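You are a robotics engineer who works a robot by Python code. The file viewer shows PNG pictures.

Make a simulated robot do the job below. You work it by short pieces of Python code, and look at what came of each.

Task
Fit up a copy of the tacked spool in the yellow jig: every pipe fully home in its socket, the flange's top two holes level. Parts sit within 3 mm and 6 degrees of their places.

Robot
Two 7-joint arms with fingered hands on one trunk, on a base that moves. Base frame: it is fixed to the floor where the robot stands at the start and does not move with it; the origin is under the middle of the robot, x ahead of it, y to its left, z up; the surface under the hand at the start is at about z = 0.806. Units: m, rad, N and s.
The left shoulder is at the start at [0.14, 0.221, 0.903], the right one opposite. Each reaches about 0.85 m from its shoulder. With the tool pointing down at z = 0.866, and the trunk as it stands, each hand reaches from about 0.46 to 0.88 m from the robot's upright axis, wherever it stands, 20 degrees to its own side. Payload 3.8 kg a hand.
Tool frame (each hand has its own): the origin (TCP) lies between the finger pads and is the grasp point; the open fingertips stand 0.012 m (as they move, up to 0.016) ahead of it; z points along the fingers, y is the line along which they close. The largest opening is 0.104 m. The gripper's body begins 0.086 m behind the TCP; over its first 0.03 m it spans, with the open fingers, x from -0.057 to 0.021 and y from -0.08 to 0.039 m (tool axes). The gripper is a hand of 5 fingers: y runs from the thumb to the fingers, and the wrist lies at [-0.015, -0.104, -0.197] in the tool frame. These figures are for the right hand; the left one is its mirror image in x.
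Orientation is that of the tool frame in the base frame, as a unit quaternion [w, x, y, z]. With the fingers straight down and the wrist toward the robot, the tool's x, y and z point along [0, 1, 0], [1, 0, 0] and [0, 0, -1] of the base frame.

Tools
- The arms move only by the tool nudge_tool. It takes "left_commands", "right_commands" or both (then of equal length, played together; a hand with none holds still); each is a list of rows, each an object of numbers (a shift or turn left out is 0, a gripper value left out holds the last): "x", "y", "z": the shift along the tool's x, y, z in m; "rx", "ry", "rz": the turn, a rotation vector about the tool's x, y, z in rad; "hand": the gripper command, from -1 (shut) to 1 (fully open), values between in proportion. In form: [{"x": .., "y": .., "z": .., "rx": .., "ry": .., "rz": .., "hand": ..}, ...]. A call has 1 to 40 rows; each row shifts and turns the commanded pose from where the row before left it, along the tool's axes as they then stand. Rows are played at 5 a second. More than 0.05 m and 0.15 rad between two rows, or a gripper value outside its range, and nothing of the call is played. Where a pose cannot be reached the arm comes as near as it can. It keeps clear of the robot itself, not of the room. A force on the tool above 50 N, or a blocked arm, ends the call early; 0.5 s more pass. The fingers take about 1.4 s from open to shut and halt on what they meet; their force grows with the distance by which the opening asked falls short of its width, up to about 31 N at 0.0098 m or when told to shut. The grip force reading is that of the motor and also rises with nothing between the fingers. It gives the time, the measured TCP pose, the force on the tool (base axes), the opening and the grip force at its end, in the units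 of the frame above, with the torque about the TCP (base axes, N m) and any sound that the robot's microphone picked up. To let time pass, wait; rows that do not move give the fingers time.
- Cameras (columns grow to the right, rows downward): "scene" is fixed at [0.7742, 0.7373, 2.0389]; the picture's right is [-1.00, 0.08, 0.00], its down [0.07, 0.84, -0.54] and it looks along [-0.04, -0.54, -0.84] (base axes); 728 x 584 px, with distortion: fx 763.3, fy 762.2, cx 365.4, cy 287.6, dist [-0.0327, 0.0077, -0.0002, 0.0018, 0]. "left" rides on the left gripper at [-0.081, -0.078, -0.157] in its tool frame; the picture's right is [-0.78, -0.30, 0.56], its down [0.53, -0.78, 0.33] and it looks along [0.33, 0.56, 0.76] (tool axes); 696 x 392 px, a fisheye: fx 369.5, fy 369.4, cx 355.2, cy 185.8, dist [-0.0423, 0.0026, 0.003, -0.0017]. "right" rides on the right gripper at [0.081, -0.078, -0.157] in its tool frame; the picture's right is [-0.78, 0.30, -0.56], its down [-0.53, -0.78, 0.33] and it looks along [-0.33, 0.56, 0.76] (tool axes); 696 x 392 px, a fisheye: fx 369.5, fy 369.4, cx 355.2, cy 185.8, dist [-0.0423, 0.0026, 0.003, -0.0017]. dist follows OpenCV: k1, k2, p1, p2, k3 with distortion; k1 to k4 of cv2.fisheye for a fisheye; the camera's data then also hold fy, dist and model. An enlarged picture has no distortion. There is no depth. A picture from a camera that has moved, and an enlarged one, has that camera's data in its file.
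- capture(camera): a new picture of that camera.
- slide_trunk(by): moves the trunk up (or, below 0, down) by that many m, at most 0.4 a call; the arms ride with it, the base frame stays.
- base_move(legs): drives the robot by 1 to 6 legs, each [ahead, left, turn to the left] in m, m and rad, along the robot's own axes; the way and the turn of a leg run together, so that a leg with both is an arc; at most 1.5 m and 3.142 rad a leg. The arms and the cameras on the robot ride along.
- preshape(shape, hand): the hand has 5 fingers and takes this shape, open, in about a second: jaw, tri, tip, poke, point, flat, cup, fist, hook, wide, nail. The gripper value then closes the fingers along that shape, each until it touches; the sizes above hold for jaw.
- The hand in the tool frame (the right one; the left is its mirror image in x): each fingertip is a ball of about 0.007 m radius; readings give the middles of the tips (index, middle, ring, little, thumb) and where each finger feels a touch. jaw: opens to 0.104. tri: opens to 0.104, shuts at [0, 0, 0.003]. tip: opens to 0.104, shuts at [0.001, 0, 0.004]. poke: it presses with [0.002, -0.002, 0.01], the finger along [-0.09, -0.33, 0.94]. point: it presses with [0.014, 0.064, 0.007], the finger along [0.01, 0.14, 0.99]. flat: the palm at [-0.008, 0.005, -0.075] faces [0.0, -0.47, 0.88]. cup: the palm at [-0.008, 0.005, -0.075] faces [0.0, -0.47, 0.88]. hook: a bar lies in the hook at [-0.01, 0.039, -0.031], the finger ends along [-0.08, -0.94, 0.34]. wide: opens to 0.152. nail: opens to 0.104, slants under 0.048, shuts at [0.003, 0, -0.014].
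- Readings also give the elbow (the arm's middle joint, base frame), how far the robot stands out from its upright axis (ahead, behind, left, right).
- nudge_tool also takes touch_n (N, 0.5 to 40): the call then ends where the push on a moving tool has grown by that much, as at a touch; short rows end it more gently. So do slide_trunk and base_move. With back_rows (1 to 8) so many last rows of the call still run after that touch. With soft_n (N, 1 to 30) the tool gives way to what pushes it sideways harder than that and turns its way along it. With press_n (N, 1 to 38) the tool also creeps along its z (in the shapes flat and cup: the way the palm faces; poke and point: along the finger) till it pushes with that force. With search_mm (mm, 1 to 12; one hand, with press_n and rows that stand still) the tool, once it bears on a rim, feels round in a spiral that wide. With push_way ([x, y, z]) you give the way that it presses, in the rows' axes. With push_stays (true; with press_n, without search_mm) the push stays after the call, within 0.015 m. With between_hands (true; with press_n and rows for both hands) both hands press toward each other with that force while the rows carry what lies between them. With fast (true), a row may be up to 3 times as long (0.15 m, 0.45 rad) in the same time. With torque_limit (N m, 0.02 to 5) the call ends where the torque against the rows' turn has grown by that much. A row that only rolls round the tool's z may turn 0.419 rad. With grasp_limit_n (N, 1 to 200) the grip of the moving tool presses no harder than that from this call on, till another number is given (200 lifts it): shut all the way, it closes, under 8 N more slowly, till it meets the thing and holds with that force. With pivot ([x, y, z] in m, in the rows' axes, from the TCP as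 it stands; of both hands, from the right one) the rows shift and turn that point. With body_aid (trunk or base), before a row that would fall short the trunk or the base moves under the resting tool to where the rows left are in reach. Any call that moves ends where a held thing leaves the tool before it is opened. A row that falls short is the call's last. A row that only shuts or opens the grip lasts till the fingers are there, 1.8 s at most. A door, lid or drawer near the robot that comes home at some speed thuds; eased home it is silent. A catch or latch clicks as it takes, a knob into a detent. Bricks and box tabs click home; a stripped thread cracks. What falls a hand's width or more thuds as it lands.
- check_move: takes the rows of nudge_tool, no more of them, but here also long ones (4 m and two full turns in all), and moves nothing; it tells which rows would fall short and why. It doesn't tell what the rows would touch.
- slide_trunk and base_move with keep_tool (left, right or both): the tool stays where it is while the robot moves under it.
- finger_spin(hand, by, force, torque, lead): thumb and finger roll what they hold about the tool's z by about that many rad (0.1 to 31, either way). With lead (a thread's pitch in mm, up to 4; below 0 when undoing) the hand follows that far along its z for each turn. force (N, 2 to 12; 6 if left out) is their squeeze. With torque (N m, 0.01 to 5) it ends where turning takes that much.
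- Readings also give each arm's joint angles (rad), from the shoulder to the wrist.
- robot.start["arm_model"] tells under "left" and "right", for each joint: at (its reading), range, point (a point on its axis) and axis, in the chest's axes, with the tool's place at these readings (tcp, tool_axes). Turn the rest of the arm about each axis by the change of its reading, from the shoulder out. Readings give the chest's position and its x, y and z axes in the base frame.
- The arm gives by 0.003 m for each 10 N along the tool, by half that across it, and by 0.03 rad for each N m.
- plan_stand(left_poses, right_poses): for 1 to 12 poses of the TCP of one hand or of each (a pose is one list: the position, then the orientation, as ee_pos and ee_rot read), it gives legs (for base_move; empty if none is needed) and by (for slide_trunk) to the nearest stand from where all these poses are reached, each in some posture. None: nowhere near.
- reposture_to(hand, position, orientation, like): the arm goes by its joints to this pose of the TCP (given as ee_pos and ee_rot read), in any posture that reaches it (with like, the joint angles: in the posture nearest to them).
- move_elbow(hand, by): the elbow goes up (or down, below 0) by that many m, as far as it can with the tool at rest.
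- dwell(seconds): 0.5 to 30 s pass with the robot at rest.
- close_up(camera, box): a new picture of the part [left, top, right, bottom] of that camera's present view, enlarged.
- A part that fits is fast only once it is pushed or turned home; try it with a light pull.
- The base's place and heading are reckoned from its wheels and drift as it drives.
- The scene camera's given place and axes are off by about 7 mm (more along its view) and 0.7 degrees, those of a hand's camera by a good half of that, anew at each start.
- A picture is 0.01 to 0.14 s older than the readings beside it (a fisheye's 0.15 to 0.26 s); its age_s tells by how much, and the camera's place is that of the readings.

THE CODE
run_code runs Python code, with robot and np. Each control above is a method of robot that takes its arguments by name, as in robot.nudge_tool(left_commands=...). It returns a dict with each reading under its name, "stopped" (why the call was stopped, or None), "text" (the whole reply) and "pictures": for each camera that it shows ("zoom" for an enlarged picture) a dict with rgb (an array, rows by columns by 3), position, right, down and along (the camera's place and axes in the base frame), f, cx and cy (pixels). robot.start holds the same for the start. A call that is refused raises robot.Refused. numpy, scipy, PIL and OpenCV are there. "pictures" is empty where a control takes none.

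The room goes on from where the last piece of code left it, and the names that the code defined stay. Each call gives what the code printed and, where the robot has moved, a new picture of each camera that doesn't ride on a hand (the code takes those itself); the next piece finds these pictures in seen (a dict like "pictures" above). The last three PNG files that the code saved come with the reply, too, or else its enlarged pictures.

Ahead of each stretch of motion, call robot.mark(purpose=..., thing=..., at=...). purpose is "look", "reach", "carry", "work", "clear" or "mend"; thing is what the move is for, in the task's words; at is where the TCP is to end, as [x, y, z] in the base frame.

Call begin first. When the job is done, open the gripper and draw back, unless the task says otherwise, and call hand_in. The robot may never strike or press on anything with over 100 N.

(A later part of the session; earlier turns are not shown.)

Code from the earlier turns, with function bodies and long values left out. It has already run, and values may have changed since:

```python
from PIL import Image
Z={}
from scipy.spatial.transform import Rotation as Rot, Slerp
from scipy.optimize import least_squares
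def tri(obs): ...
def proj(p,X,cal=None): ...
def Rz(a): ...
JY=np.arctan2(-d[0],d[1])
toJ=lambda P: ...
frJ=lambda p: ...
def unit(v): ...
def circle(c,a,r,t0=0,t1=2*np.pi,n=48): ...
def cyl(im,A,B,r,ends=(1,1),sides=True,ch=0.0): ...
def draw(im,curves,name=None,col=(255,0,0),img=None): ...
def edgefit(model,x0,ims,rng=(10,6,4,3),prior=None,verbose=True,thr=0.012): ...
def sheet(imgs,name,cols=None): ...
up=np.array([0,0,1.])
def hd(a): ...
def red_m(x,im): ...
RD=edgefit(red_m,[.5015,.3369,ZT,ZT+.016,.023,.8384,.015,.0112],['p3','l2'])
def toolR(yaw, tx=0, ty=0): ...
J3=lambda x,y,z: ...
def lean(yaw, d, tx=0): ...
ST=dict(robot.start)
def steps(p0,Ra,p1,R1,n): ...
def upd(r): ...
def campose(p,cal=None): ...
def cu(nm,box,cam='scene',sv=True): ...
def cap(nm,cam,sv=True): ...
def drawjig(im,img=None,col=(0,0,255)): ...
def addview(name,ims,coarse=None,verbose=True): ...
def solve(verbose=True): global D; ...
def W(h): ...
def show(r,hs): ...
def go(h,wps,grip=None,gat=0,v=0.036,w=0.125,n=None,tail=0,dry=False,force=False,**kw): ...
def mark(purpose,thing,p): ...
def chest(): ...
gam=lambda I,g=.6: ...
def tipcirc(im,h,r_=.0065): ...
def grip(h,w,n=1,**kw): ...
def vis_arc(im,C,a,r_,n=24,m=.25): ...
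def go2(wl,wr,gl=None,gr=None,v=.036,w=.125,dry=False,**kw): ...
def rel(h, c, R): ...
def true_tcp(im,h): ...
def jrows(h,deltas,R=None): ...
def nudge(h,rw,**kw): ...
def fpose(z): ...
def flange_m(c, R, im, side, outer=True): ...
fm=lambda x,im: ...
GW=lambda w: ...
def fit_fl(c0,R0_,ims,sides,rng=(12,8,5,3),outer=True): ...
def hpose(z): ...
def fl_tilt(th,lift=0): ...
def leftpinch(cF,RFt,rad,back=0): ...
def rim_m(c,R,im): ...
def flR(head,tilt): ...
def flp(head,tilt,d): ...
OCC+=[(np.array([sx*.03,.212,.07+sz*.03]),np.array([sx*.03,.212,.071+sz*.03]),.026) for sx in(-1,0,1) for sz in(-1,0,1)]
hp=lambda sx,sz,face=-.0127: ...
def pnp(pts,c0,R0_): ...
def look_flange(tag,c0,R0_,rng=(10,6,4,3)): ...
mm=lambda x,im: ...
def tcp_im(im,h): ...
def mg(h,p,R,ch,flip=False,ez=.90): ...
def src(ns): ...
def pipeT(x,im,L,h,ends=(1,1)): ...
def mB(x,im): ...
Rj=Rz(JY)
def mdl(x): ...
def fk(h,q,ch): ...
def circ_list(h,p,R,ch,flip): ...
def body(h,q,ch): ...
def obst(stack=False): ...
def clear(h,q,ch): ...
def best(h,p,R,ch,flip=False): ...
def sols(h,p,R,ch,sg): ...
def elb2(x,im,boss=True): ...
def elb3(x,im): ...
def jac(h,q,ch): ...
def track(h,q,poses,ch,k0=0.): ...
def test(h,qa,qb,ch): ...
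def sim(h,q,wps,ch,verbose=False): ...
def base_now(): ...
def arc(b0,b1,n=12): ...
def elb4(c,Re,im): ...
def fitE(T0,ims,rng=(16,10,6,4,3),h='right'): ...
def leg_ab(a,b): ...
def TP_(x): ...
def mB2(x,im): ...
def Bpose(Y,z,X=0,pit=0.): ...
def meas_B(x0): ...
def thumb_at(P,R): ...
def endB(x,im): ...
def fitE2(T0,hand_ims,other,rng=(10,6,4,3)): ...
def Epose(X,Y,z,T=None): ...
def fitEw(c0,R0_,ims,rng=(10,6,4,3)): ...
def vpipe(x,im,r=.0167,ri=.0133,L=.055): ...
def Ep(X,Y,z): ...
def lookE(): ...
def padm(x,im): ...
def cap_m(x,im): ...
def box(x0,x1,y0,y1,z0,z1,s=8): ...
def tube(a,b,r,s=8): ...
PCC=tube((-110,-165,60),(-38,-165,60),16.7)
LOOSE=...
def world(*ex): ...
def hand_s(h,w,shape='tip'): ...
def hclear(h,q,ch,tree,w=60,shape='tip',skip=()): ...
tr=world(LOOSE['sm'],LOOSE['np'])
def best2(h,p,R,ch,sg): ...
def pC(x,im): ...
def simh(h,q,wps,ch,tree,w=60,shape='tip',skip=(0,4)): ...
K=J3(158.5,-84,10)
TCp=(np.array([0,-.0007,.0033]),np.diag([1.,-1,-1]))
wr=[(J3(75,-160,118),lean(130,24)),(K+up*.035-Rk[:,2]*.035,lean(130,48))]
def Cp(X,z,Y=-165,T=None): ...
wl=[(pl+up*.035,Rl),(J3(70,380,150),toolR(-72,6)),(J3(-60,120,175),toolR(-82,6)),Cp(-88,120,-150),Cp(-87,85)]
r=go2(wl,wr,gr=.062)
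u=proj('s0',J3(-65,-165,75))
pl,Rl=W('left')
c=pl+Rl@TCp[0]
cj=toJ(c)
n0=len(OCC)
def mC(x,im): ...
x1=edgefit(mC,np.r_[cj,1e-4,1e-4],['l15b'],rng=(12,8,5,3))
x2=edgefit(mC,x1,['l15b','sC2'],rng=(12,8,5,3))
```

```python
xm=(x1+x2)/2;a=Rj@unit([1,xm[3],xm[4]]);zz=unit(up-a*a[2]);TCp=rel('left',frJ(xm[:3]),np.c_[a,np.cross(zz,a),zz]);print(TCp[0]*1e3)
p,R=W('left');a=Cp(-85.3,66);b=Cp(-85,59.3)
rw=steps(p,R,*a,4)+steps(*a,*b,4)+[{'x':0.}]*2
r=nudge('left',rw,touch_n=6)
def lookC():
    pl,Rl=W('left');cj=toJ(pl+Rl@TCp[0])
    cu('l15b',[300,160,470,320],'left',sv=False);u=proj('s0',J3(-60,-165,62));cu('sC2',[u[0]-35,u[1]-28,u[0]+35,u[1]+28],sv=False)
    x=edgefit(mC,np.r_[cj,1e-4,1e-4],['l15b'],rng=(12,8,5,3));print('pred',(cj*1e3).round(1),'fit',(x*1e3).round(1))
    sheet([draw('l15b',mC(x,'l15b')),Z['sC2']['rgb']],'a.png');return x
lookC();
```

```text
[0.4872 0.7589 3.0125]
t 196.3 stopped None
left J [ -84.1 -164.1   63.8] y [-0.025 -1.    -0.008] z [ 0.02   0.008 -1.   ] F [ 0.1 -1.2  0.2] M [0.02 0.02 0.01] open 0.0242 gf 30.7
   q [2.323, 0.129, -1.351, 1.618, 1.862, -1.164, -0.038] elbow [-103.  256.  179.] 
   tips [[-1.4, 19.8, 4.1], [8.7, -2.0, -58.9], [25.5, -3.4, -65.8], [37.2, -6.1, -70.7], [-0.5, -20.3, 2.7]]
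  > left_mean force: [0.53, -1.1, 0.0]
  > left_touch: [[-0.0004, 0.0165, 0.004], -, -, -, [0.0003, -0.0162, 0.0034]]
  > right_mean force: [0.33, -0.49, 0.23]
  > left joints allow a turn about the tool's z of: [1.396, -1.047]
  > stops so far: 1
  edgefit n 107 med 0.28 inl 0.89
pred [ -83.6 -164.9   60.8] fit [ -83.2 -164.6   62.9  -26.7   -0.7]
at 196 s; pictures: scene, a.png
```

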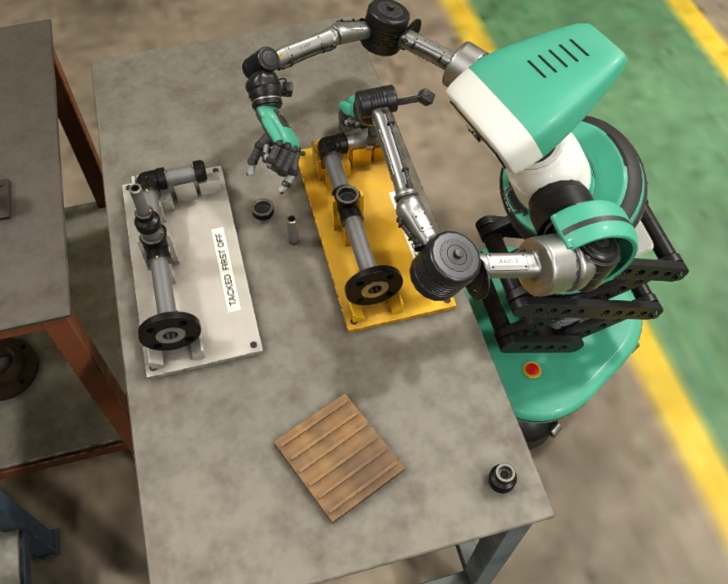

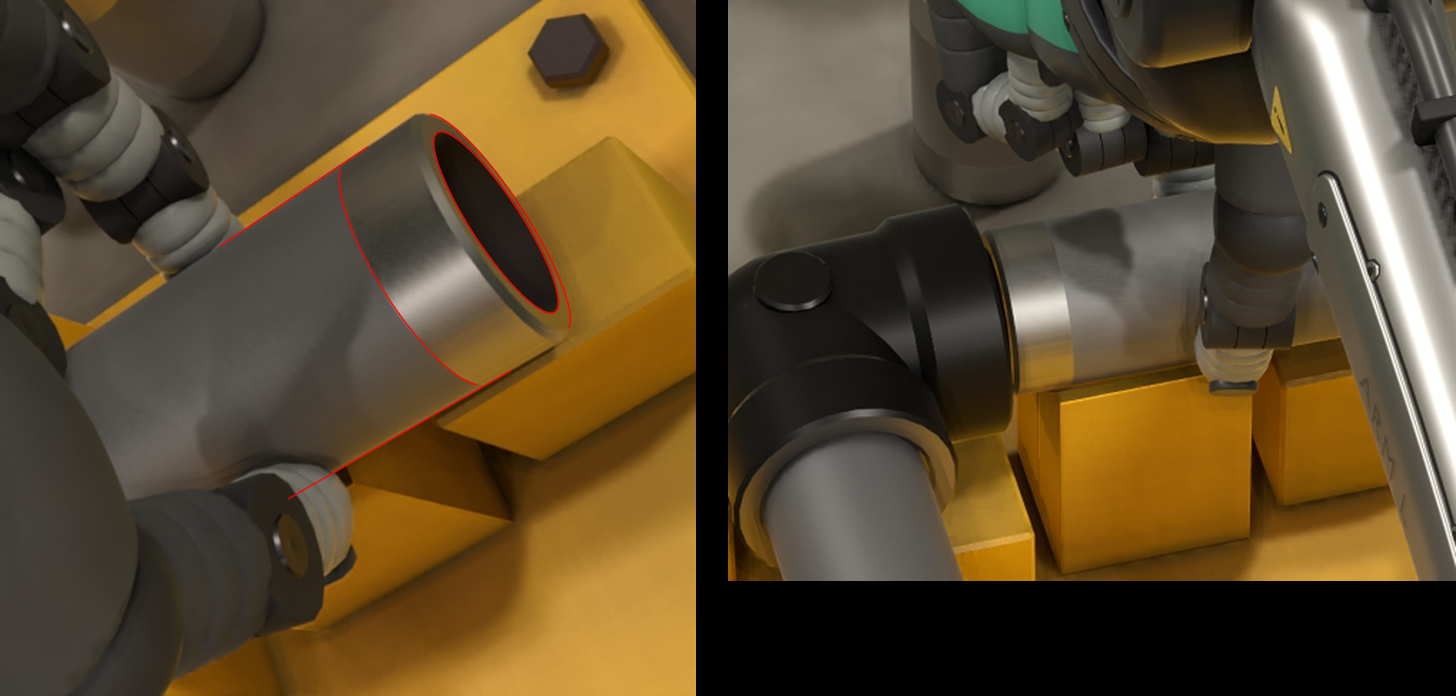

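```python
mark('work','short pipe',Cp(-67.5,60)[0])
r=nudge('left',jrows('left',[(1.5,-.4,-.4)]+[(2,0,0)]*2+[(2.5,0,0)]*6),touch_n=10)
lookC();
```

```text
t 198.6 stopped None
left J [ -67.1 -165.3   63.5] y [-0.027 -1.    -0.006] z [ 0.02   0.006 -1.   ] F [-6.5 -2.7 -0.5] M [-0.02  0.01 -0.02] open 0.0243 gf 30.9
   q [2.316, 0.117, -1.358, 1.552, 1.881, -1.175, -0.103] elbow [-103.  256.  174.] 
   tips [[-1.4, 19.8, 4.1], [8.7, -2.0, -58.9], [25.5, -3.4, -65.8], [37.2, -6.1, -70.7], [-1.9, -20.6, 2.8]]
  > left_touch: [[-0.001, 0.0168, 0.0042], -, -, -, [-0.0019, -0.0167, 0.0022]]
  > left joints allow a turn about the tool's z of: [1.222, -1.571]
  > stops so far: 1
  edgefit n 110 med 0.26 inl 0.87
pred [ -66.5 -166.    60.5] fit [ -67.5 -165.9   62.5    6.7    4.5]
at 199 s; pictures: scene, a.png
```

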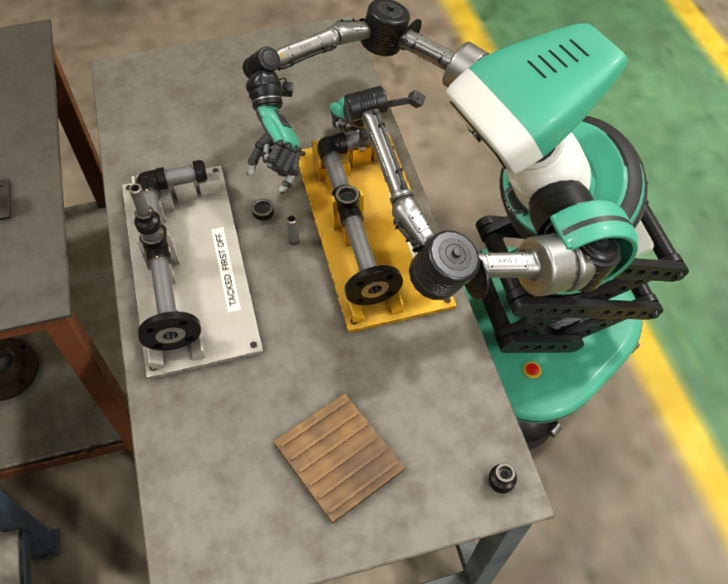

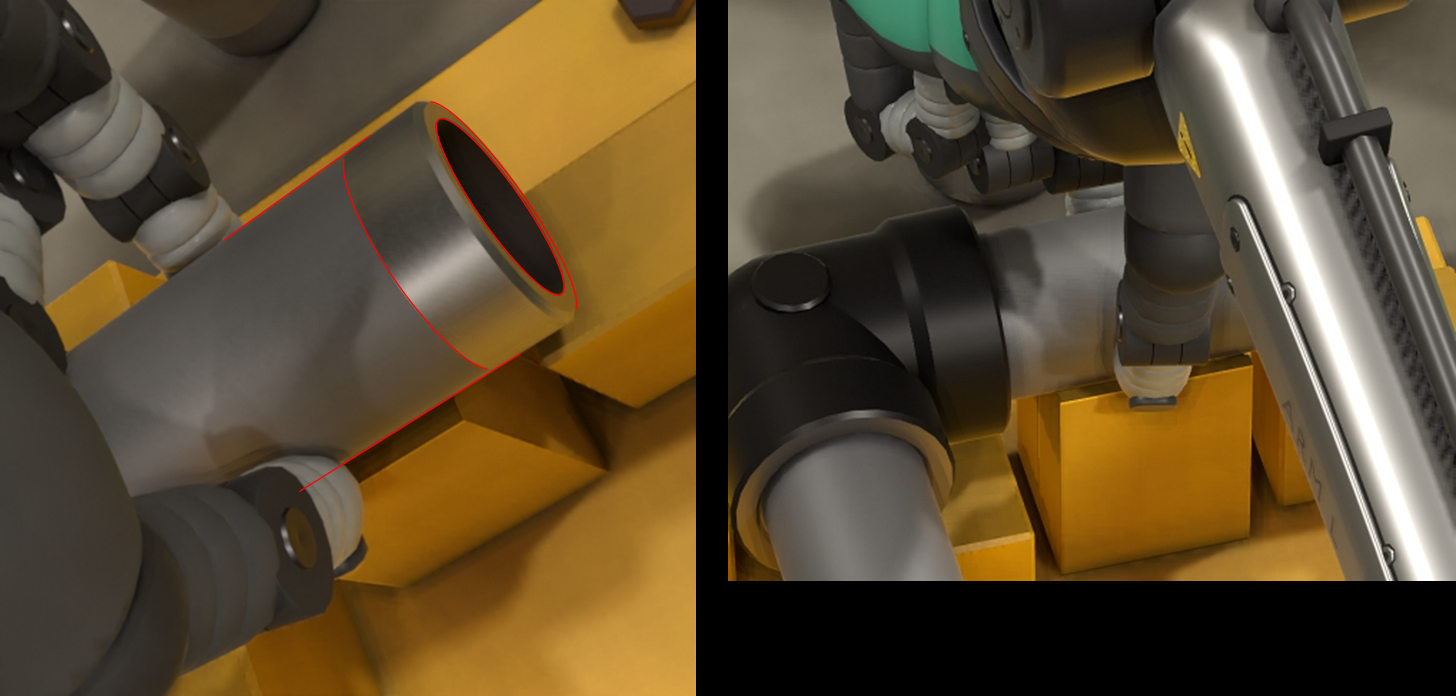

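```python
cap('r15','right',False);cu('rK',[215,195,315,300],'right',sv=False);cu('rS',[285,125,400,200],'right',sv=False)
def cap2(x,im):
    c=frJ(x[:3]);return cyl(im,c-up*.015,c,.0229,ends=(0,0))+[circle(c,up,.018),circle(c,up,.0219),vis_arc(im,c-up*.015,up,.0229)]
x0=np.array([.1585,-.084,.010]);draw('rK',cap2(x0,'rK'),'a.png')
xk=edgefit(cap2,x0,['rK'],rng=(20,12,8,5,3));print(xk*1e3)
xk2=edgefit(cap2,xk,['rK','sK'],rng=(12,8,5,3));print(xk2*1e3)
u=proj('s0',J3(-116,574,10));cu('sR',[u[0]-24,u[1]-20,u[0]+24,u[1]+20],sv=False)
print(RD,toJ([*RD[:2],RD[5]])*1e3)
sheet([gam(draw('rK',cap2(xk,'rK'))),gam(draw('sR',red_m(RD,'sR')))],'a.png')
u=proj('s0',J3(372,0,170));cu('sR2',[u[0]-32,u[1]-42,u[0]+32,u[1]+42]);
```

```text
edgefit n 83 med 1.64 inl 0.48
[156.3432 -86.9077  10.5504]
  edgefit n 134 med 1.48 inl 0.51
[156.5527 -86.6148  10.371 ]
[0.5016 0.337  0.7973 1.1341 0.0223 0.8376 0.0156 0.0109] [-115.574   574.3384   26.4201]
at 199 s; pictures: a.png, sR2.png
```

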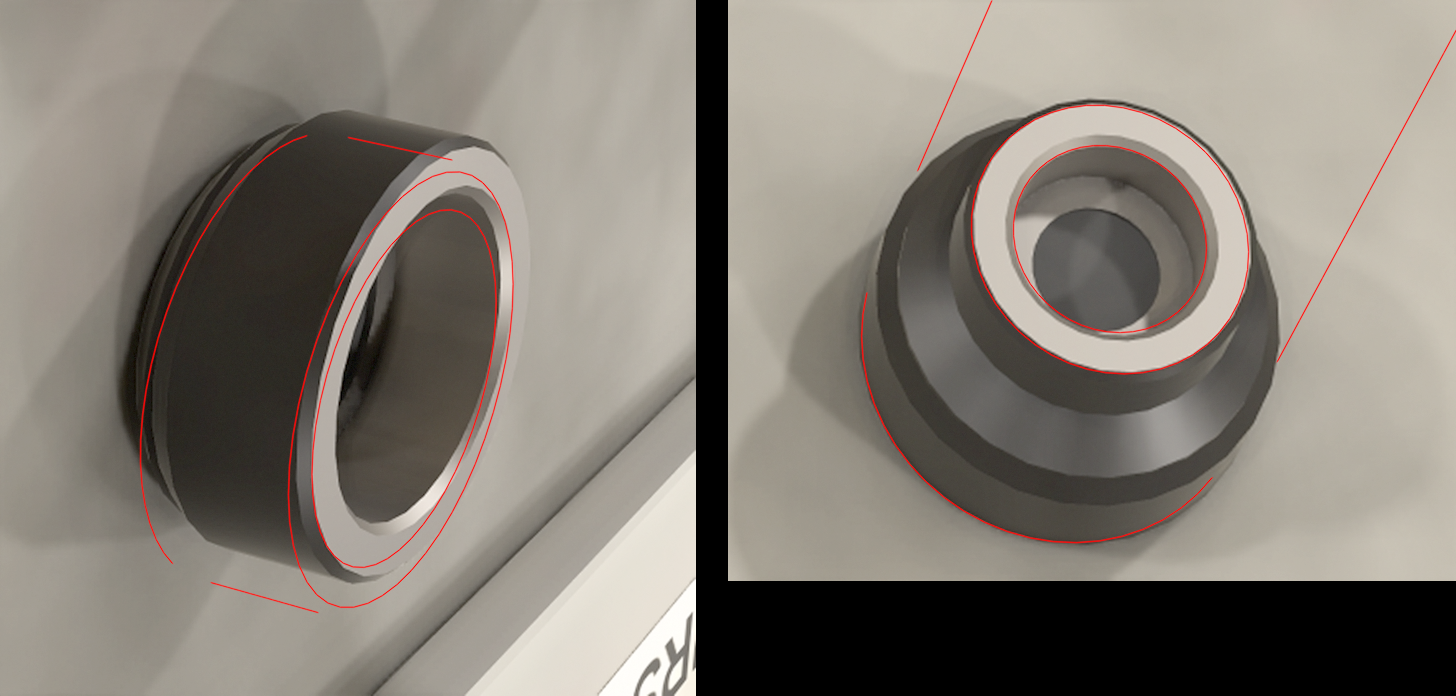

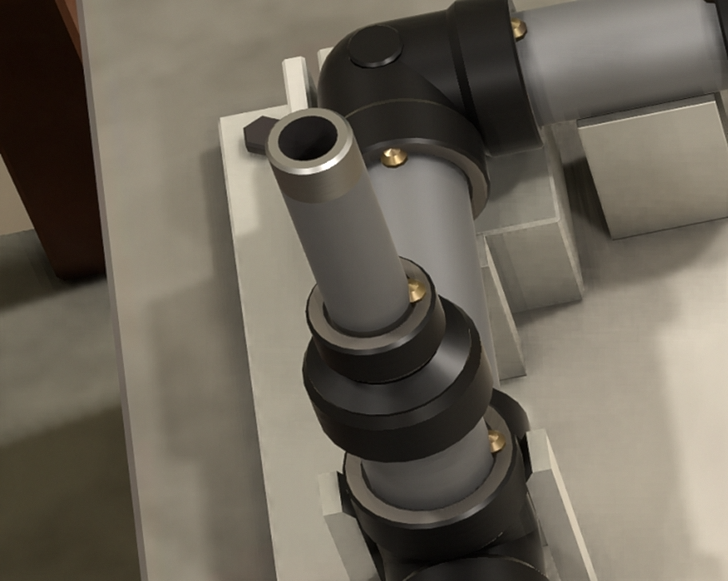

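```python
t0,e=tri([('rK',417,358),('sK',354,256)]);print(toJ(t0)*1e3,e)
xk=edgefit(cap2,toJ(t0),['rK'],rng=(12,8,5,3));print(xk*1e3)
xk2=edgefit(cap2,xk,['rK','sK'],rng=(8,5,3));print(xk2*1e3)
sheet([gam(draw('rK',cap2(xk,'rK'))),gam(draw('sK',cap2(xk,'sK')))],'a.png')
```

```text
[157.1662 -82.7912   8.9882] [np.float64(1.7), np.float64(1.7)]
  edgefit n 126 med 0.67 inl 0.72
[155.1569 -82.5001   8.5445]
  edgefit n 203 med 1.01 inl 0.62
[155.2392 -82.3193   8.4256]
at 199 s; pictures: a.png
```

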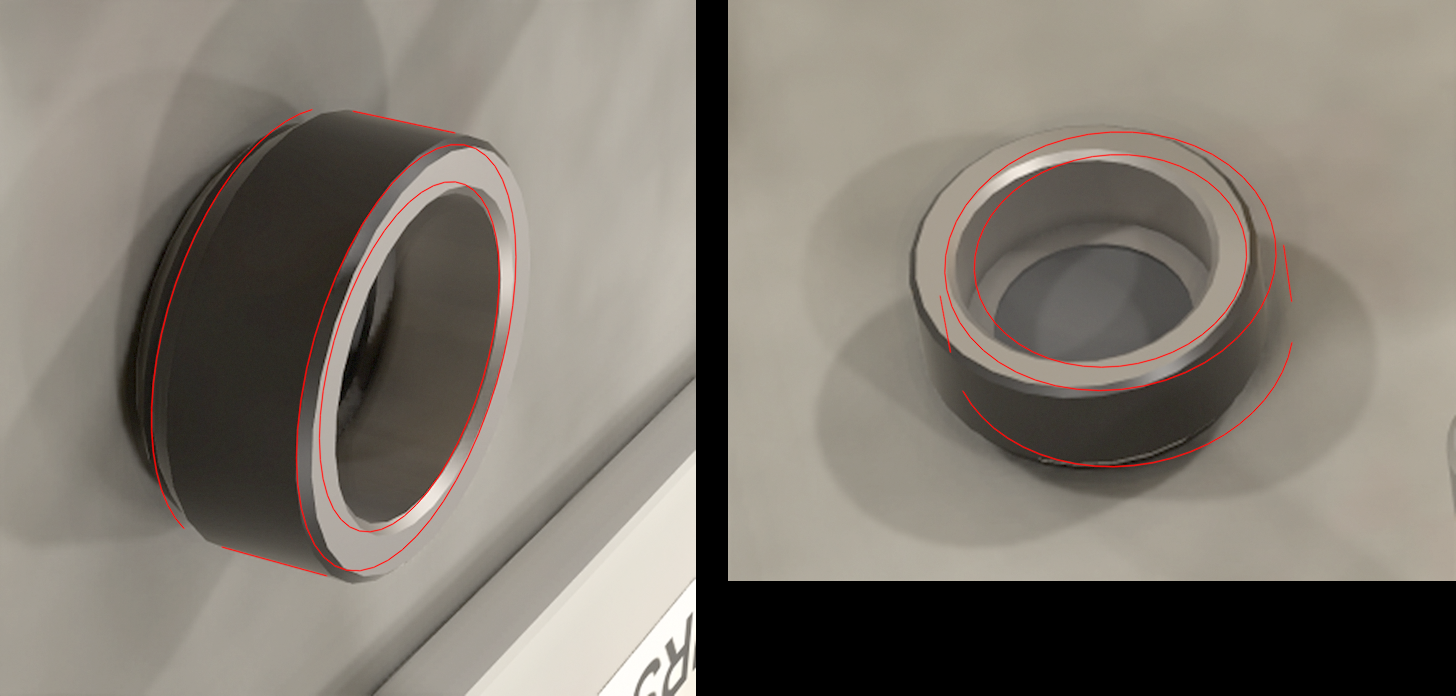

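```python
def fitrim(im,groups,x0,axis=up):
    def res(x):
        c=frJ(x[:3]);out=[]
        for r_,pts in groups:
            uv=proj(im,circle(c,axis,r_,n=720))
            out+=[np.linalg.norm(uv-p_,axis=1).min() for p_ in pts]
        return out
    s=least_squares(res,x0,x_scale=1e-3,diff_step=None);print('rms',np.sqrt((s.fun**2).mean()).round(2));return s.x
xk=fitrim('rK',[(.0219,[(312,450),(529,260),(475,147),(362,575),(350,290),(470,500)]),(.018,[(514,262),(470,186),(336,440),(385,531)])],xk+[0,0,.0015]);print(xk*1e3)
xk=edgefit(cap2,xk,['rK'],rng=(4,3,2));print(xk*1e3)
Image.fromarray(gam(draw('rK',cap2(xk,'rK')))).save('a.png')
```

```text
rms 2.9
[155.1644 -82.472   10.4584]
  edgefit n 155 med 0.26 inl 1.0
[155.1602 -82.504   10.2419]
at 199 s; pictures: a.png
```

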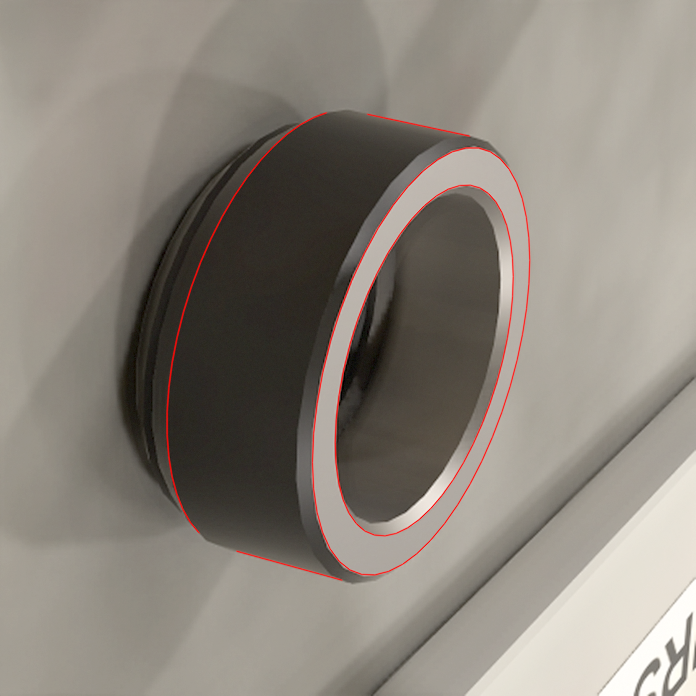

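```python
K=frJ(xk);Rk=lean(130,50);tipc=np.array([0,-.0007,.0035])
tK=K-up*.007-Rk@tipc
RDJ=np.array([-115.6,574.3,27.3])
pl,Rl=W('left')
wl=[(pl+up*.05,Rl),(J3(-85,-40,165),toolR(-70,5)),(J3(-105,250,175),toolR(-20,5)),(J3(-116,530,130),toolR(20,3)),(J3(-116,574,90),toolR(25,0))]
wr=[(tK+up*.018-Rk[:,2]*.01,Rk),(tK,Rk)]
ch=chest();allo=world(LOOSE['rd'],LOOSE['np'],LOOSE['sm'],PCC)
Q=simh('left',ST['left_joint angles'],wl,ch,allo,64,skip=());Q=simh('left',Q[-1],[(J3(-116,574,25),toolR(25,0))],ch,world(),64)
Q=simh('right',ST['right_joint angles'],wr,ch,allo,78,skip=())
mark('clear','short pipe',pl+up*.05)
grip('left',.048)
mark('reach','cap',tK)
pl,Rl=W('left');wl[0]=(pl+up*.05,Rl)
r=go2(wl,wr)
```

```text
marg 0.17(J6) clear (8, 0) at 0/44 err 0 q [2.54, 1.95, -1.29, 1.99, 1.42, -1.73, 0.37] el [-456.0, 533.0, 61.0] [8, 20, 42, 56, 83, 86, 84, 82, 92, 111, 89, 75, 78, 97, 127, 164, 163, 156, 135, 109, 89, 59]
marg 0.28(J6) clear (39, 1) at 5/6 err 0 q [2.51, 2.1, -1.44, 2.1, 1.37, -1.55, 0.38] el [-491.0, 519.0, 41.0] [104, 81, 47]
marg 0.71(J1) clear (7, 0) at 5/6 err 0 q [2.13, 0.88, -1.55, 1.44, -0.64, 1.09, 0.92] el [-182.0, -400.0, 111.0] [53, 42, 15]
t 201.6 stopped None
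left J [ -67.1 -165.    62. ] y [-0.028 -1.    -0.008] z [ 0.02   0.007 -1.   ] F [ 0.9 -0.8 -0.6] M [0.01 0.01 0.01] open 0.0478 gf 0.1
   q [2.316, 0.115, -1.358, 1.553, 1.878, -1.173, -0.098] elbow [-102.  253.  173.] 
   tips [[-0.3, 30.6, 4.3], [8.6, -4.2, -48.3], [24.5, -5.8, -56.5], [37.3, -8.4, -63.6], [-0.3, -32.4, 2.8]]
  > left_mean force: [-0.65, 0.06, 0.08]
  > right_mean force: [-0.07, -0.03, -0.08]
  > left joints allow a turn about the tool's z of: [1.222, -1.571]
  > stops so far: 1
t 207.1 stopped None
left J [-113.9  575.3   89.9] y [0.905 0.426 0.002] z [ 0.003 -0.003 -1.   ] F [-0.3 -0.1  1.2] M [-0.01 -0.01  0.01] open 0.0477 gf 0.0
   q [2.447, 1.963, -1.225, 1.983, 1.442, -1.689, 0.379] elbow [-462.  531.   72.] 
   tips [[-0.3, 30.6, 4.3], [8.8, -3.7, -47.1], [24.4, -7.2, -56.4], [36.0, -8.4, -61.4], [-0.3, -32.4, 2.8]]
right J [152.  -85.    4.5] y [-0.639  0.769  0.002] z [ 0.59   0.492 -0.64 ] F [ 0.2 -0.4 -0.1] M [ 0.04 -0.03  0.01] open 0.0621 gf 0.0
   q [2.121, 0.885, -1.531, 1.442, -0.653, 1.086, 0.925] elbow [-183. -402.  110.] 
   tips [[0.0, 38.4, 3.7], [-9.4, -4.5, -46.3], [-25.5, -6.8, -55.2], [-36.7, -8.1, -61.8], [-0.1, -39.6, 3.6]]
  > left joints allow a turn about the tool's z of: [1.571, -0.873]
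  > right joints allow a turn about the tool's z of: [4.363, -3.665]
  > stops so far: 1
at 207 s; pictures: scene
```

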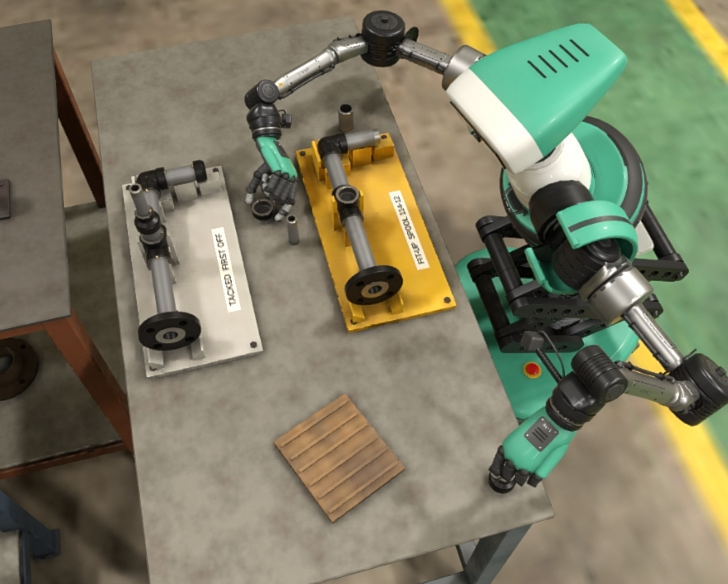

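```python
cap('r16','right',False);u=proj('r16',K);cu('rK',[u[0]-90,u[1]-100,u[0]+90,u[1]+100],'right',sv=False)
xk2=edgefit(cap2,xk,['rK'],rng=(8,5,3,2));print(xk2*1e3)
p,R=W('right')
for i in(0,4): print(((p+R@np.array(ST['right_fingertips'][i])-frJ(xk2))@Rz(JY+np.radians(130))*1e3).round(1))
u=proj('s0',K);cu('sK3',[u[0]-25,u[1]-25,u[0]+35,u[1]+23],sv=False)
sheet([gam(draw('rK',cap2(xk2,'rK')+tipcirc('rK','right'))),gam(Z['sK3']['rgb'])],'a.png')
u=proj('s0',J3(-70,-165,62));cu('sC3',[u[0]-45,u[1]-30,u[0]+35,u[1]+30],sv=False)
draw('sC3',pC([-.0675,-.165,.06,0],'sC3')+elb4(J3(0,-165,60),Rz(JY+np.pi/2),'sC3'),'b.png');
```

```text
edgefit n 158 med 0.24 inl 0.94
[154.9201 -85.6495  11.2256]
[40.7 -1.2 -9. ]
[-37.3  -0.8  -9. ]
at 207 s; pictures: a.png, b.png
```

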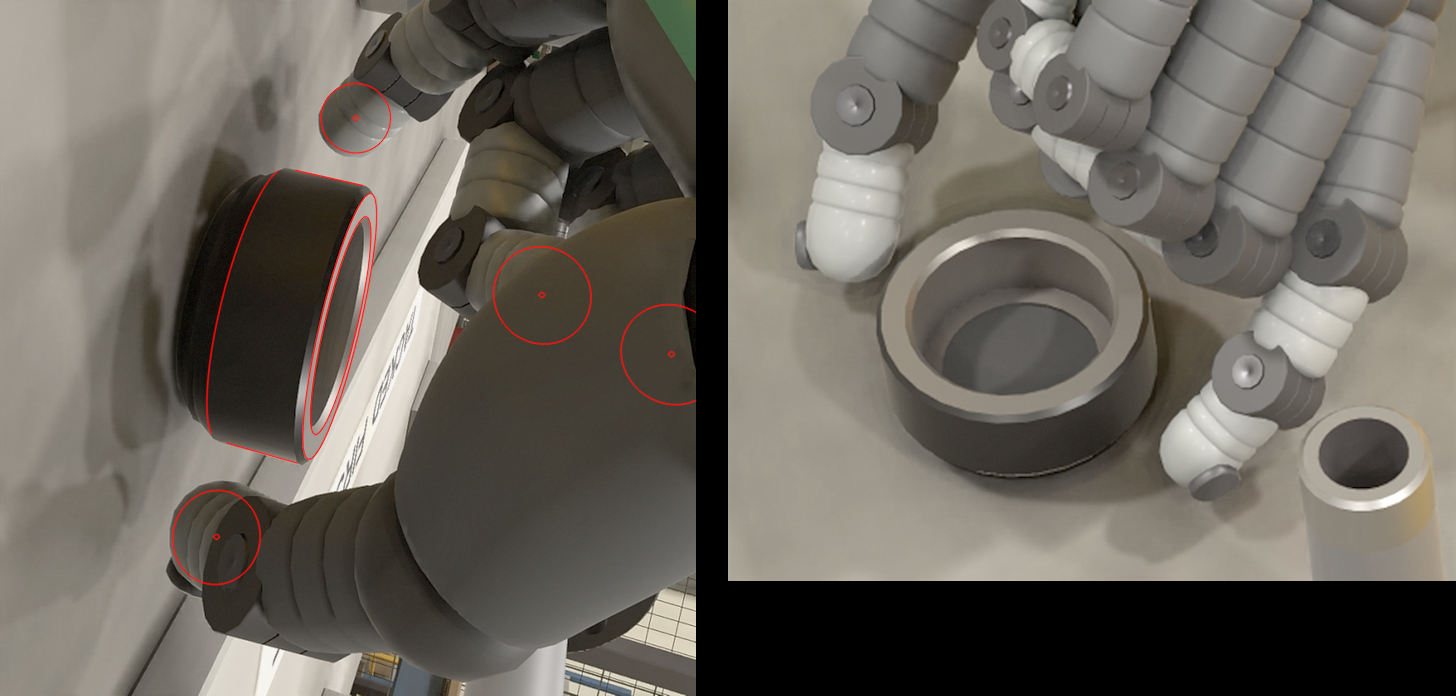

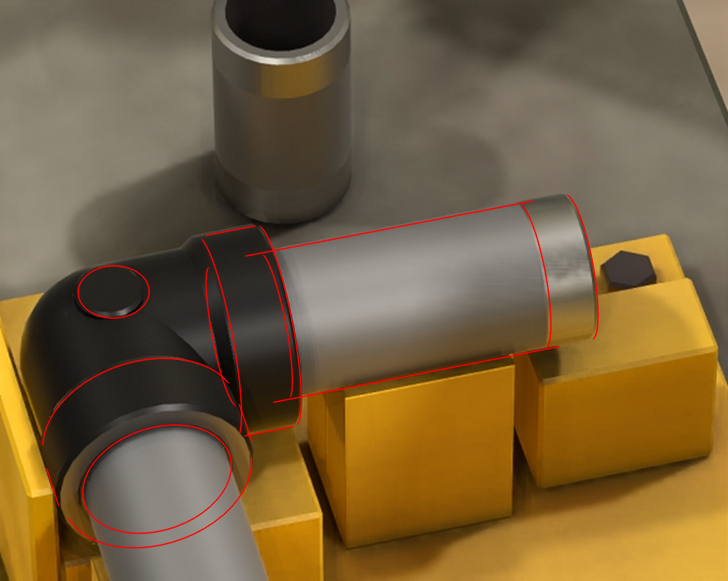

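```python
p,R=W('right');d=R.T@(up*.0018-R[:,1]*.0015+hd(JY+np.radians(220))*.0008)
r=nudge('right',[dict(x=float(d[0]),y=float(d[1]),z=float(d[2])),{'hand':-1.}],grasp_limit_n=200)
def capT(x,im,T,h='right'):
    p,R=W(h);c=p+R@(T[0]+x[:3]);a=R@Rot.from_rotvec([x[3],x[4],0]).as_matrix()@T[1][:,2];oc,_=campose(Z[im])
    o=cyl(im,c-a*.015,c,.0229,ends=(0,0))+[vis_arc(im,c-a*.015,a,.0229)]
    if (oc-c)@a>0.012: o+=[circle(c,a,.018),circle(c,a,.0219)]
    else: o+=[vis_arc(im,c-a*.001,a,.0229)]
    return o
def fitK(T,ims,rng=(12,8,5,3)):
    def m(x,im):
        p,R=W('right');c=p+R@(T[0]+x[:3]);a=R@Rot.from_rotvec(x[3:]).as_matrix()@T[1][:,2];oc,_=campose(Z[im])
        o=cyl(im,c-a*.015,c,.0229,ends=(0,0))+[vis_arc(im,c-a*.015,a,.0229)]
        if fac[im]: o+=[circle(c,a,.018),circle(c,a,.0219)]
        else: o+=[vis_arc(im,c-a*.001,a,.0229)]
        return o
    p,R=W('right');fac={im:(campose(Z[im])[0]-p-R@T[0])@(R@T[1][:,2])>.012 for im in ims}
    x=edgefit(m,np.zeros(6)+1e-5,ims,rng=rng,prior=lambda x:np.r_[x[:3]/.003,x[3:]/.15])
    T2=(T[0]+x[:3],Rot.from_rotvec(x[3:]).as_matrix()@T[1]);c=p+R@T2[0];a=Rj.T@R@T2[1][:,2]
    print('dx',(x[:3]*1e3).round(1),np.degrees(x[3:]).round(1),'rim J',(toJ(c)*1e3).round(1),'axis',a.round(3),'in tool',(T2[0]*1e3).round(1),T2[1][:,2].round(3))
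    return T2,[gam(draw(im,m(x,im))) for im in ims]
TK=rel('right',frJ(xk2),Rz(JY+np.radians(40)))
cu('rK',[250,160,430,360],'right',sv=False);TK,ims=fitK(TK,['rK']);sheet(ims,'a.png')
```

```text
t 208.9 stopped None
right J [153.4 -86.7   6. ] y [-0.639  0.769  0.003] z [ 0.589  0.493 -0.64 ] F [-0.5  0.6 -0.4] M [-0.03 -0.03  0.  ] open 0.0353 gf 30.6
   q [2.122, 0.887, -1.529, 1.44, -0.653, 1.091, 0.927] elbow [-183. -402.  110.] 
   tips [[0.0, 24.4, 3.4], [-8.8, -3.8, -52.3], [-25.7, -7.2, -59.6], [-35.6, -7.5, -66.0], [-0.8, -27.6, 2.9]]
  > right_touch: [[-0.0002, 0.021, 0.0039], -, -, -, [-0.001, -0.023, 0.003]]
  > right joints allow a turn about the tool's z of: [4.363, -3.665]
  > stops so far: 1
  edgefit n 155 med 1.0 inl 0.66
dx [-2.6  2.   6.5] [ 0.9  0.5 -1.1] rim J [158.7 -79.9   9.1] axis [-0.008  0.025  1.   ] in tool [-7.7  1.9  4.5] [-0.774  0.028 -0.633]
at 209 s; pictures: scene, a.png
```

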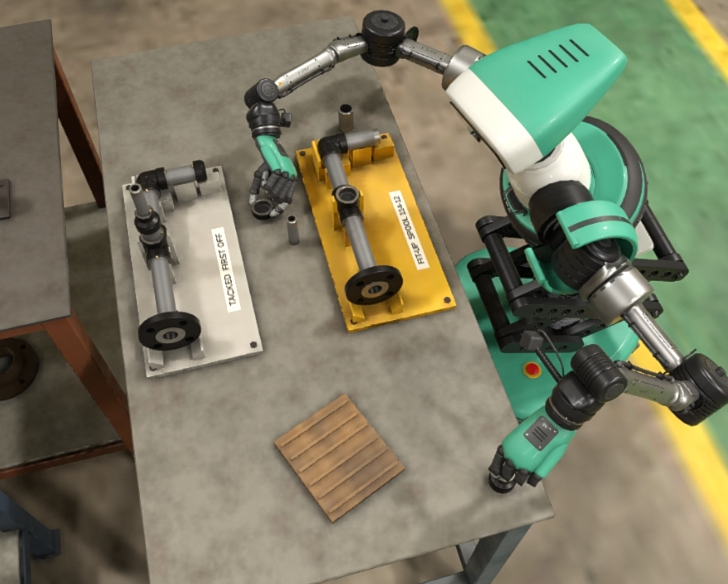

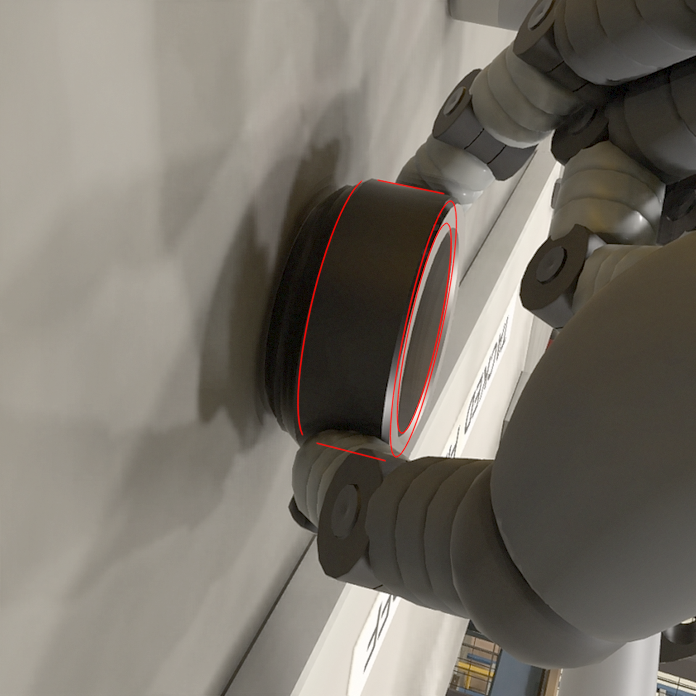

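```python
p,R=W('right');pin=np.array([-.0004,-.0013,.0033]);aK=R.T@up
TK=(pin+aK*.0072,np.c_[np.cross([0,1,0],aK),[0,1,0],aK])
def pinat(P,R): return P-R@pin,R
ch=chest();allo=world(LOOSE['np'],LOOSE['sm'],PCC)
SD=np.array([132,-115.]);ySD=60;mu=36
wr=[(p+up*.022,R),pinat(J3(146,-98,45),lean(95,8)),pinat(J3(*SD,28),lean(ySD+2,-mu+3)),pinat(J3(*SD,17),lean(ySD,-mu))]
Q=simh('right',ST['right_joint angles'],wr+[pinat(J3(*SD,11),lean(ySD,-mu))],ch,allo,52,skip=())
Q=simh('right',Q[-1],[pinat(J3(*SD,11),lean(ySD,2))],ch,allo,52,skip=())
Q=simh('right',Q[-1],[(J3(128,-118,60),lean(65,0)),(J3(20,-165,135),lean(80,0)),(J3(-122,-165,110),lean(90,0)),(J3(-124,-165,63),lean(90,0))],ch,allo,52)
go('right',wr,dry=True)
```

```text
marg 0.45(J7) clear (7, 0) at 0/32 err 0 q [2.29, 0.55, -1.84, 0.84, -0.46, 1.5, 2.55] el [-132.0, -323.0, 147.0] [7, 30, 37, 41, 45, 47, 45, 45, 47, 49, 48, 46, 43, 40, 35, 20]
marg 0.35(J7) clear (15, 0) at 6/12 err 0 q [2.59, 0.79, -1.98, 1.52, -0.94, 0.98, 2.65] el [-192.0, -383.0, 198.0] [16, 16, 16, 15, 15, 15]
marg 0.10(J1) clear (14, 13) at 21/22 err 0 q [2.82, 1.42, -1.81, 2.2, -0.73, 1.42, 2.45] el [-334.0, -476.0, 138.0] [29, 57, 76, 66, 58, 60, 55, 61, 56, 47, 20]
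CHECK 20 every row is in reach
at 209 s; pictures: scene
```

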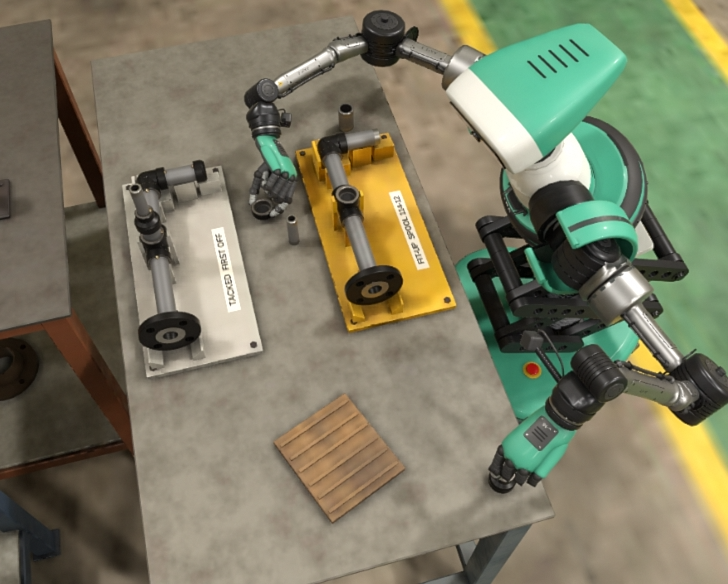

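```python
mark('work','cap',wr[-1][0])
go('right',wr,tail=1)
def fitK(T,rng=(12,8,5,3),scene=True,nm='a.png'):
    p,R=W('right');cu('rK',[250,150,430,350],'right',sv=False);ims=['rK']
    u=proj('s0',p+R@T[0]);cu('sK3',[u[0]-25,u[1]-20,u[0]+25,u[1]+20],sv=False)
    tp=np.array(ST['right_fingertips']);mid=(tp[0]+tp[4])/2
    def geo(x): return p+R@(T[0]+x[:3]),R@Rot.from_rotvec(x[3:]).as_matrix()@T[1][:,2]
    def m(x,im):
        c,a=geo(x);o=cyl(im,c-a*.015,c,.0229,ends=(0,0))
        if im=='rK':
            k=int((o[0]-c).mean(0)@R[:,1]<0);o=[o[k]]
        o+=[vis_arc(im,c-a*.015,a,.0229,m=.45)]
        if fac[im]: o+=[circle(c,a,.018),circle(c,a,.0219)]
        else: o+=[vis_arc(im,c-a*.001,a,.0229,m=.45)]
        return o
    def pr(x):
        a=Rot.from_rotvec(x[3:]).as_matrix()@T[1][:,2];v=T[0]+x[:3]-mid;v=v-a*(v@a)
        return np.r_[v/.0003,x[:3]/.003,x[3:]/.15]
    fac={im:(campose(Z[im])[0]-p-R@T[0])@(R@T[1][:,2])>.012 for im in('rK','sK3')}
    x=edgefit(m,np.zeros(6)+1e-5,ims,rng=rng,prior=pr)
    T2=(T[0]+x[:3],Rot.from_rotvec(x[3:]).as_matrix()@T[1]);c=p+R@T2[0];a=Rj.T@R@T2[1][:,2]
    print('dx',(x[:3]*1e3).round(1),np.degrees(x[3:]).round(1),'rim J',(toJ(c)*1e3).round(1),'axis',a.round(3),'in tool',(T2[0]*1e3).round(1),T2[1][:,2].round(3))
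    sheet([gam(draw(im,m(x,im))) for im in('rK','sK3')],nm);return T2
TK1=fitK(TK)
```

```text
t 213.5 stopped None
right J [ 135.  -113.5   19.6] y [0.499 0.866 0.001] z [-0.506  0.292 -0.812] F [ 0.2 -0.4 -1. ] M [ 0.   -0.03  0.02] open 0.0342 gf 31.4
   q [2.272, 0.55, -1.801, 0.829, -0.494, 1.515, 2.559] elbow [-132. -324.  149.] 
   tips [[0.8, 26.5, 4.1], [-8.8, -1.5, -59.3], [-25.3, -4.9, -65.0], [-37.1, -5.0, -70.1], [-0.7, -27.0, 3.0]]
  > right_touch: [[0.001, 0.0219, 0.0041], -, -, -, [-0.0003, -0.0233, 0.0032]]
  > right joints allow a turn about the tool's z of: [0.524, -0.349]
  > stops so far: 1
   err [ 0.9  1.2 -0.3] rot [-0.07 -0.24  0.05]
  edgefit n 145 med 0.25 inl 0.88
dx [ 0.7  0.1 -0.1] [ 0.2 -2.2 -0.3] rim J [ 138.7 -117.    17.6] axis [ 0.866 -0.488  0.109] in tool [-5.2 -1.2 -1.4] [-0.743  0.01  -0.669]
at 213 s; pictures: scene, a.png
```

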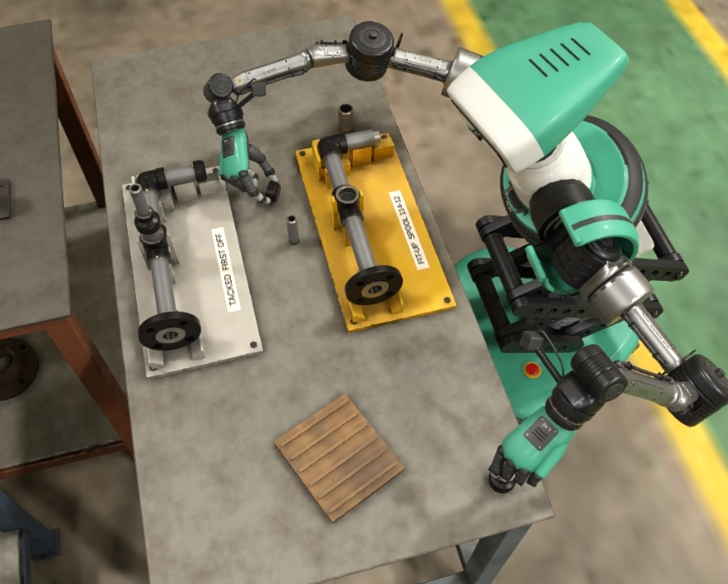

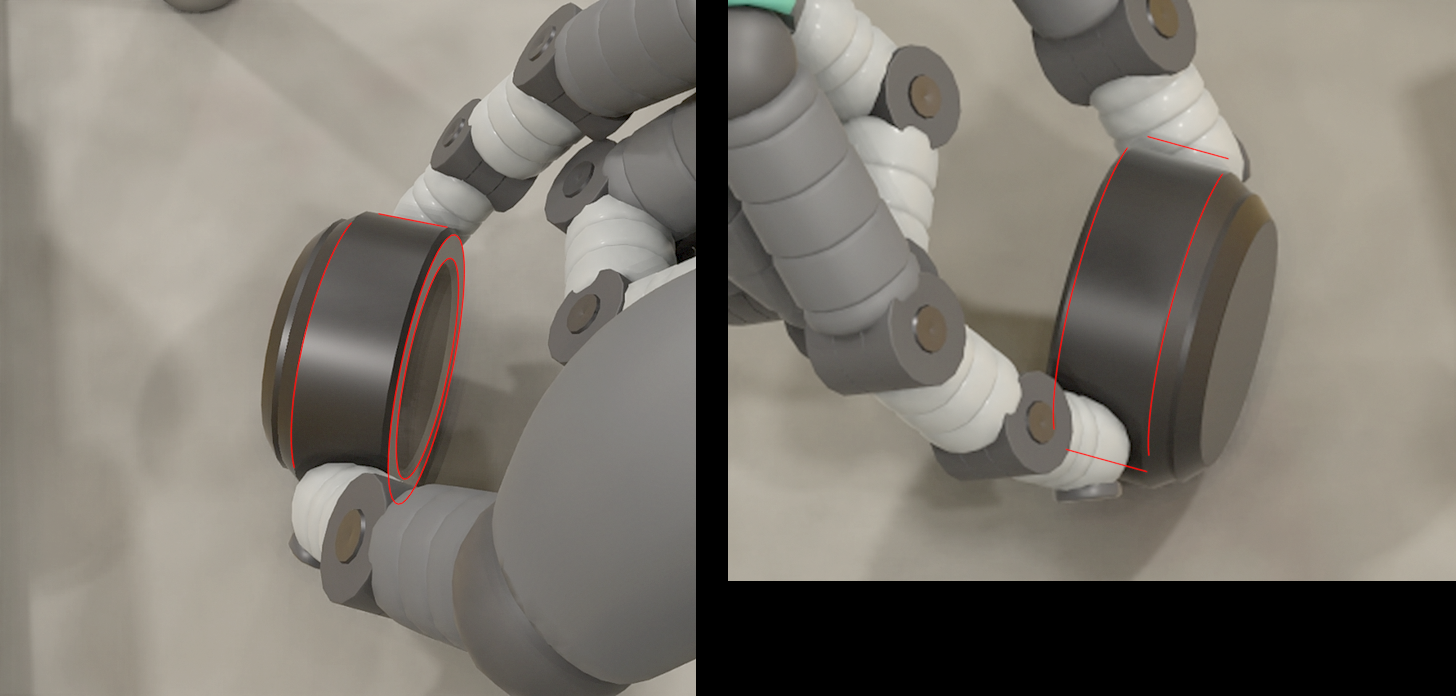

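```python
r=nudge('right',jrows('right',[(0,0,-2.2)]*2+[(0,0,-1.2)]*4),touch_n=3.5,grasp_limit_n=10)
TK2=fitK(TK1)
```

```text
t 215.0 stopped stopped in row 5 (right hand): the force on the tool changed by as much as was asked; the commanded pose now lies on the row's line, as far along as the tool got
right J [ 135.3 -114.2   13.9] y [0.5   0.866 0.001] z [-0.504  0.292 -0.813] F [-0.2  0.1  0.8] M [-0.   -0.01 -0.03] open 0.0377 gf 10.3
   q [2.265, 0.553, -1.799, 0.836, -0.497, 1.508, 2.553] elbow [-132. -322.  147.] 
   tips [[0.3, 25.9, 4.3], [-8.8, -1.5, -59.3], [-24.9, -2.8, -66.6], [-37.1, -5.0, -70.1], [1.9, -28.2, 3.1]]
  > right_touch: [[0.0006, 0.0207, 0.0046], -, -, -, [0.0018, -0.022, 0.0026]]
  > right joints allow a turn about the tool's z of: [0.524, -0.349]
  > stops so far: 1
  > stopped in row 5 (right hand): the force on the tool changed by as much as was asked; the commanded pose now lies on the row's line, as far along as the tool got
  edgefit n 148 med 0.23 inl 0.88
dx [ 0.1 -0.8 -0.3] [-1.3  0.5  1.4] rim J [ 138.7 -118.5   12.2] axis [ 0.85  -0.517  0.102] in tool [-5.1 -2.  -1.6] [-0.749 -0.023 -0.662]
at 215 s; pictures: scene, a.png
```

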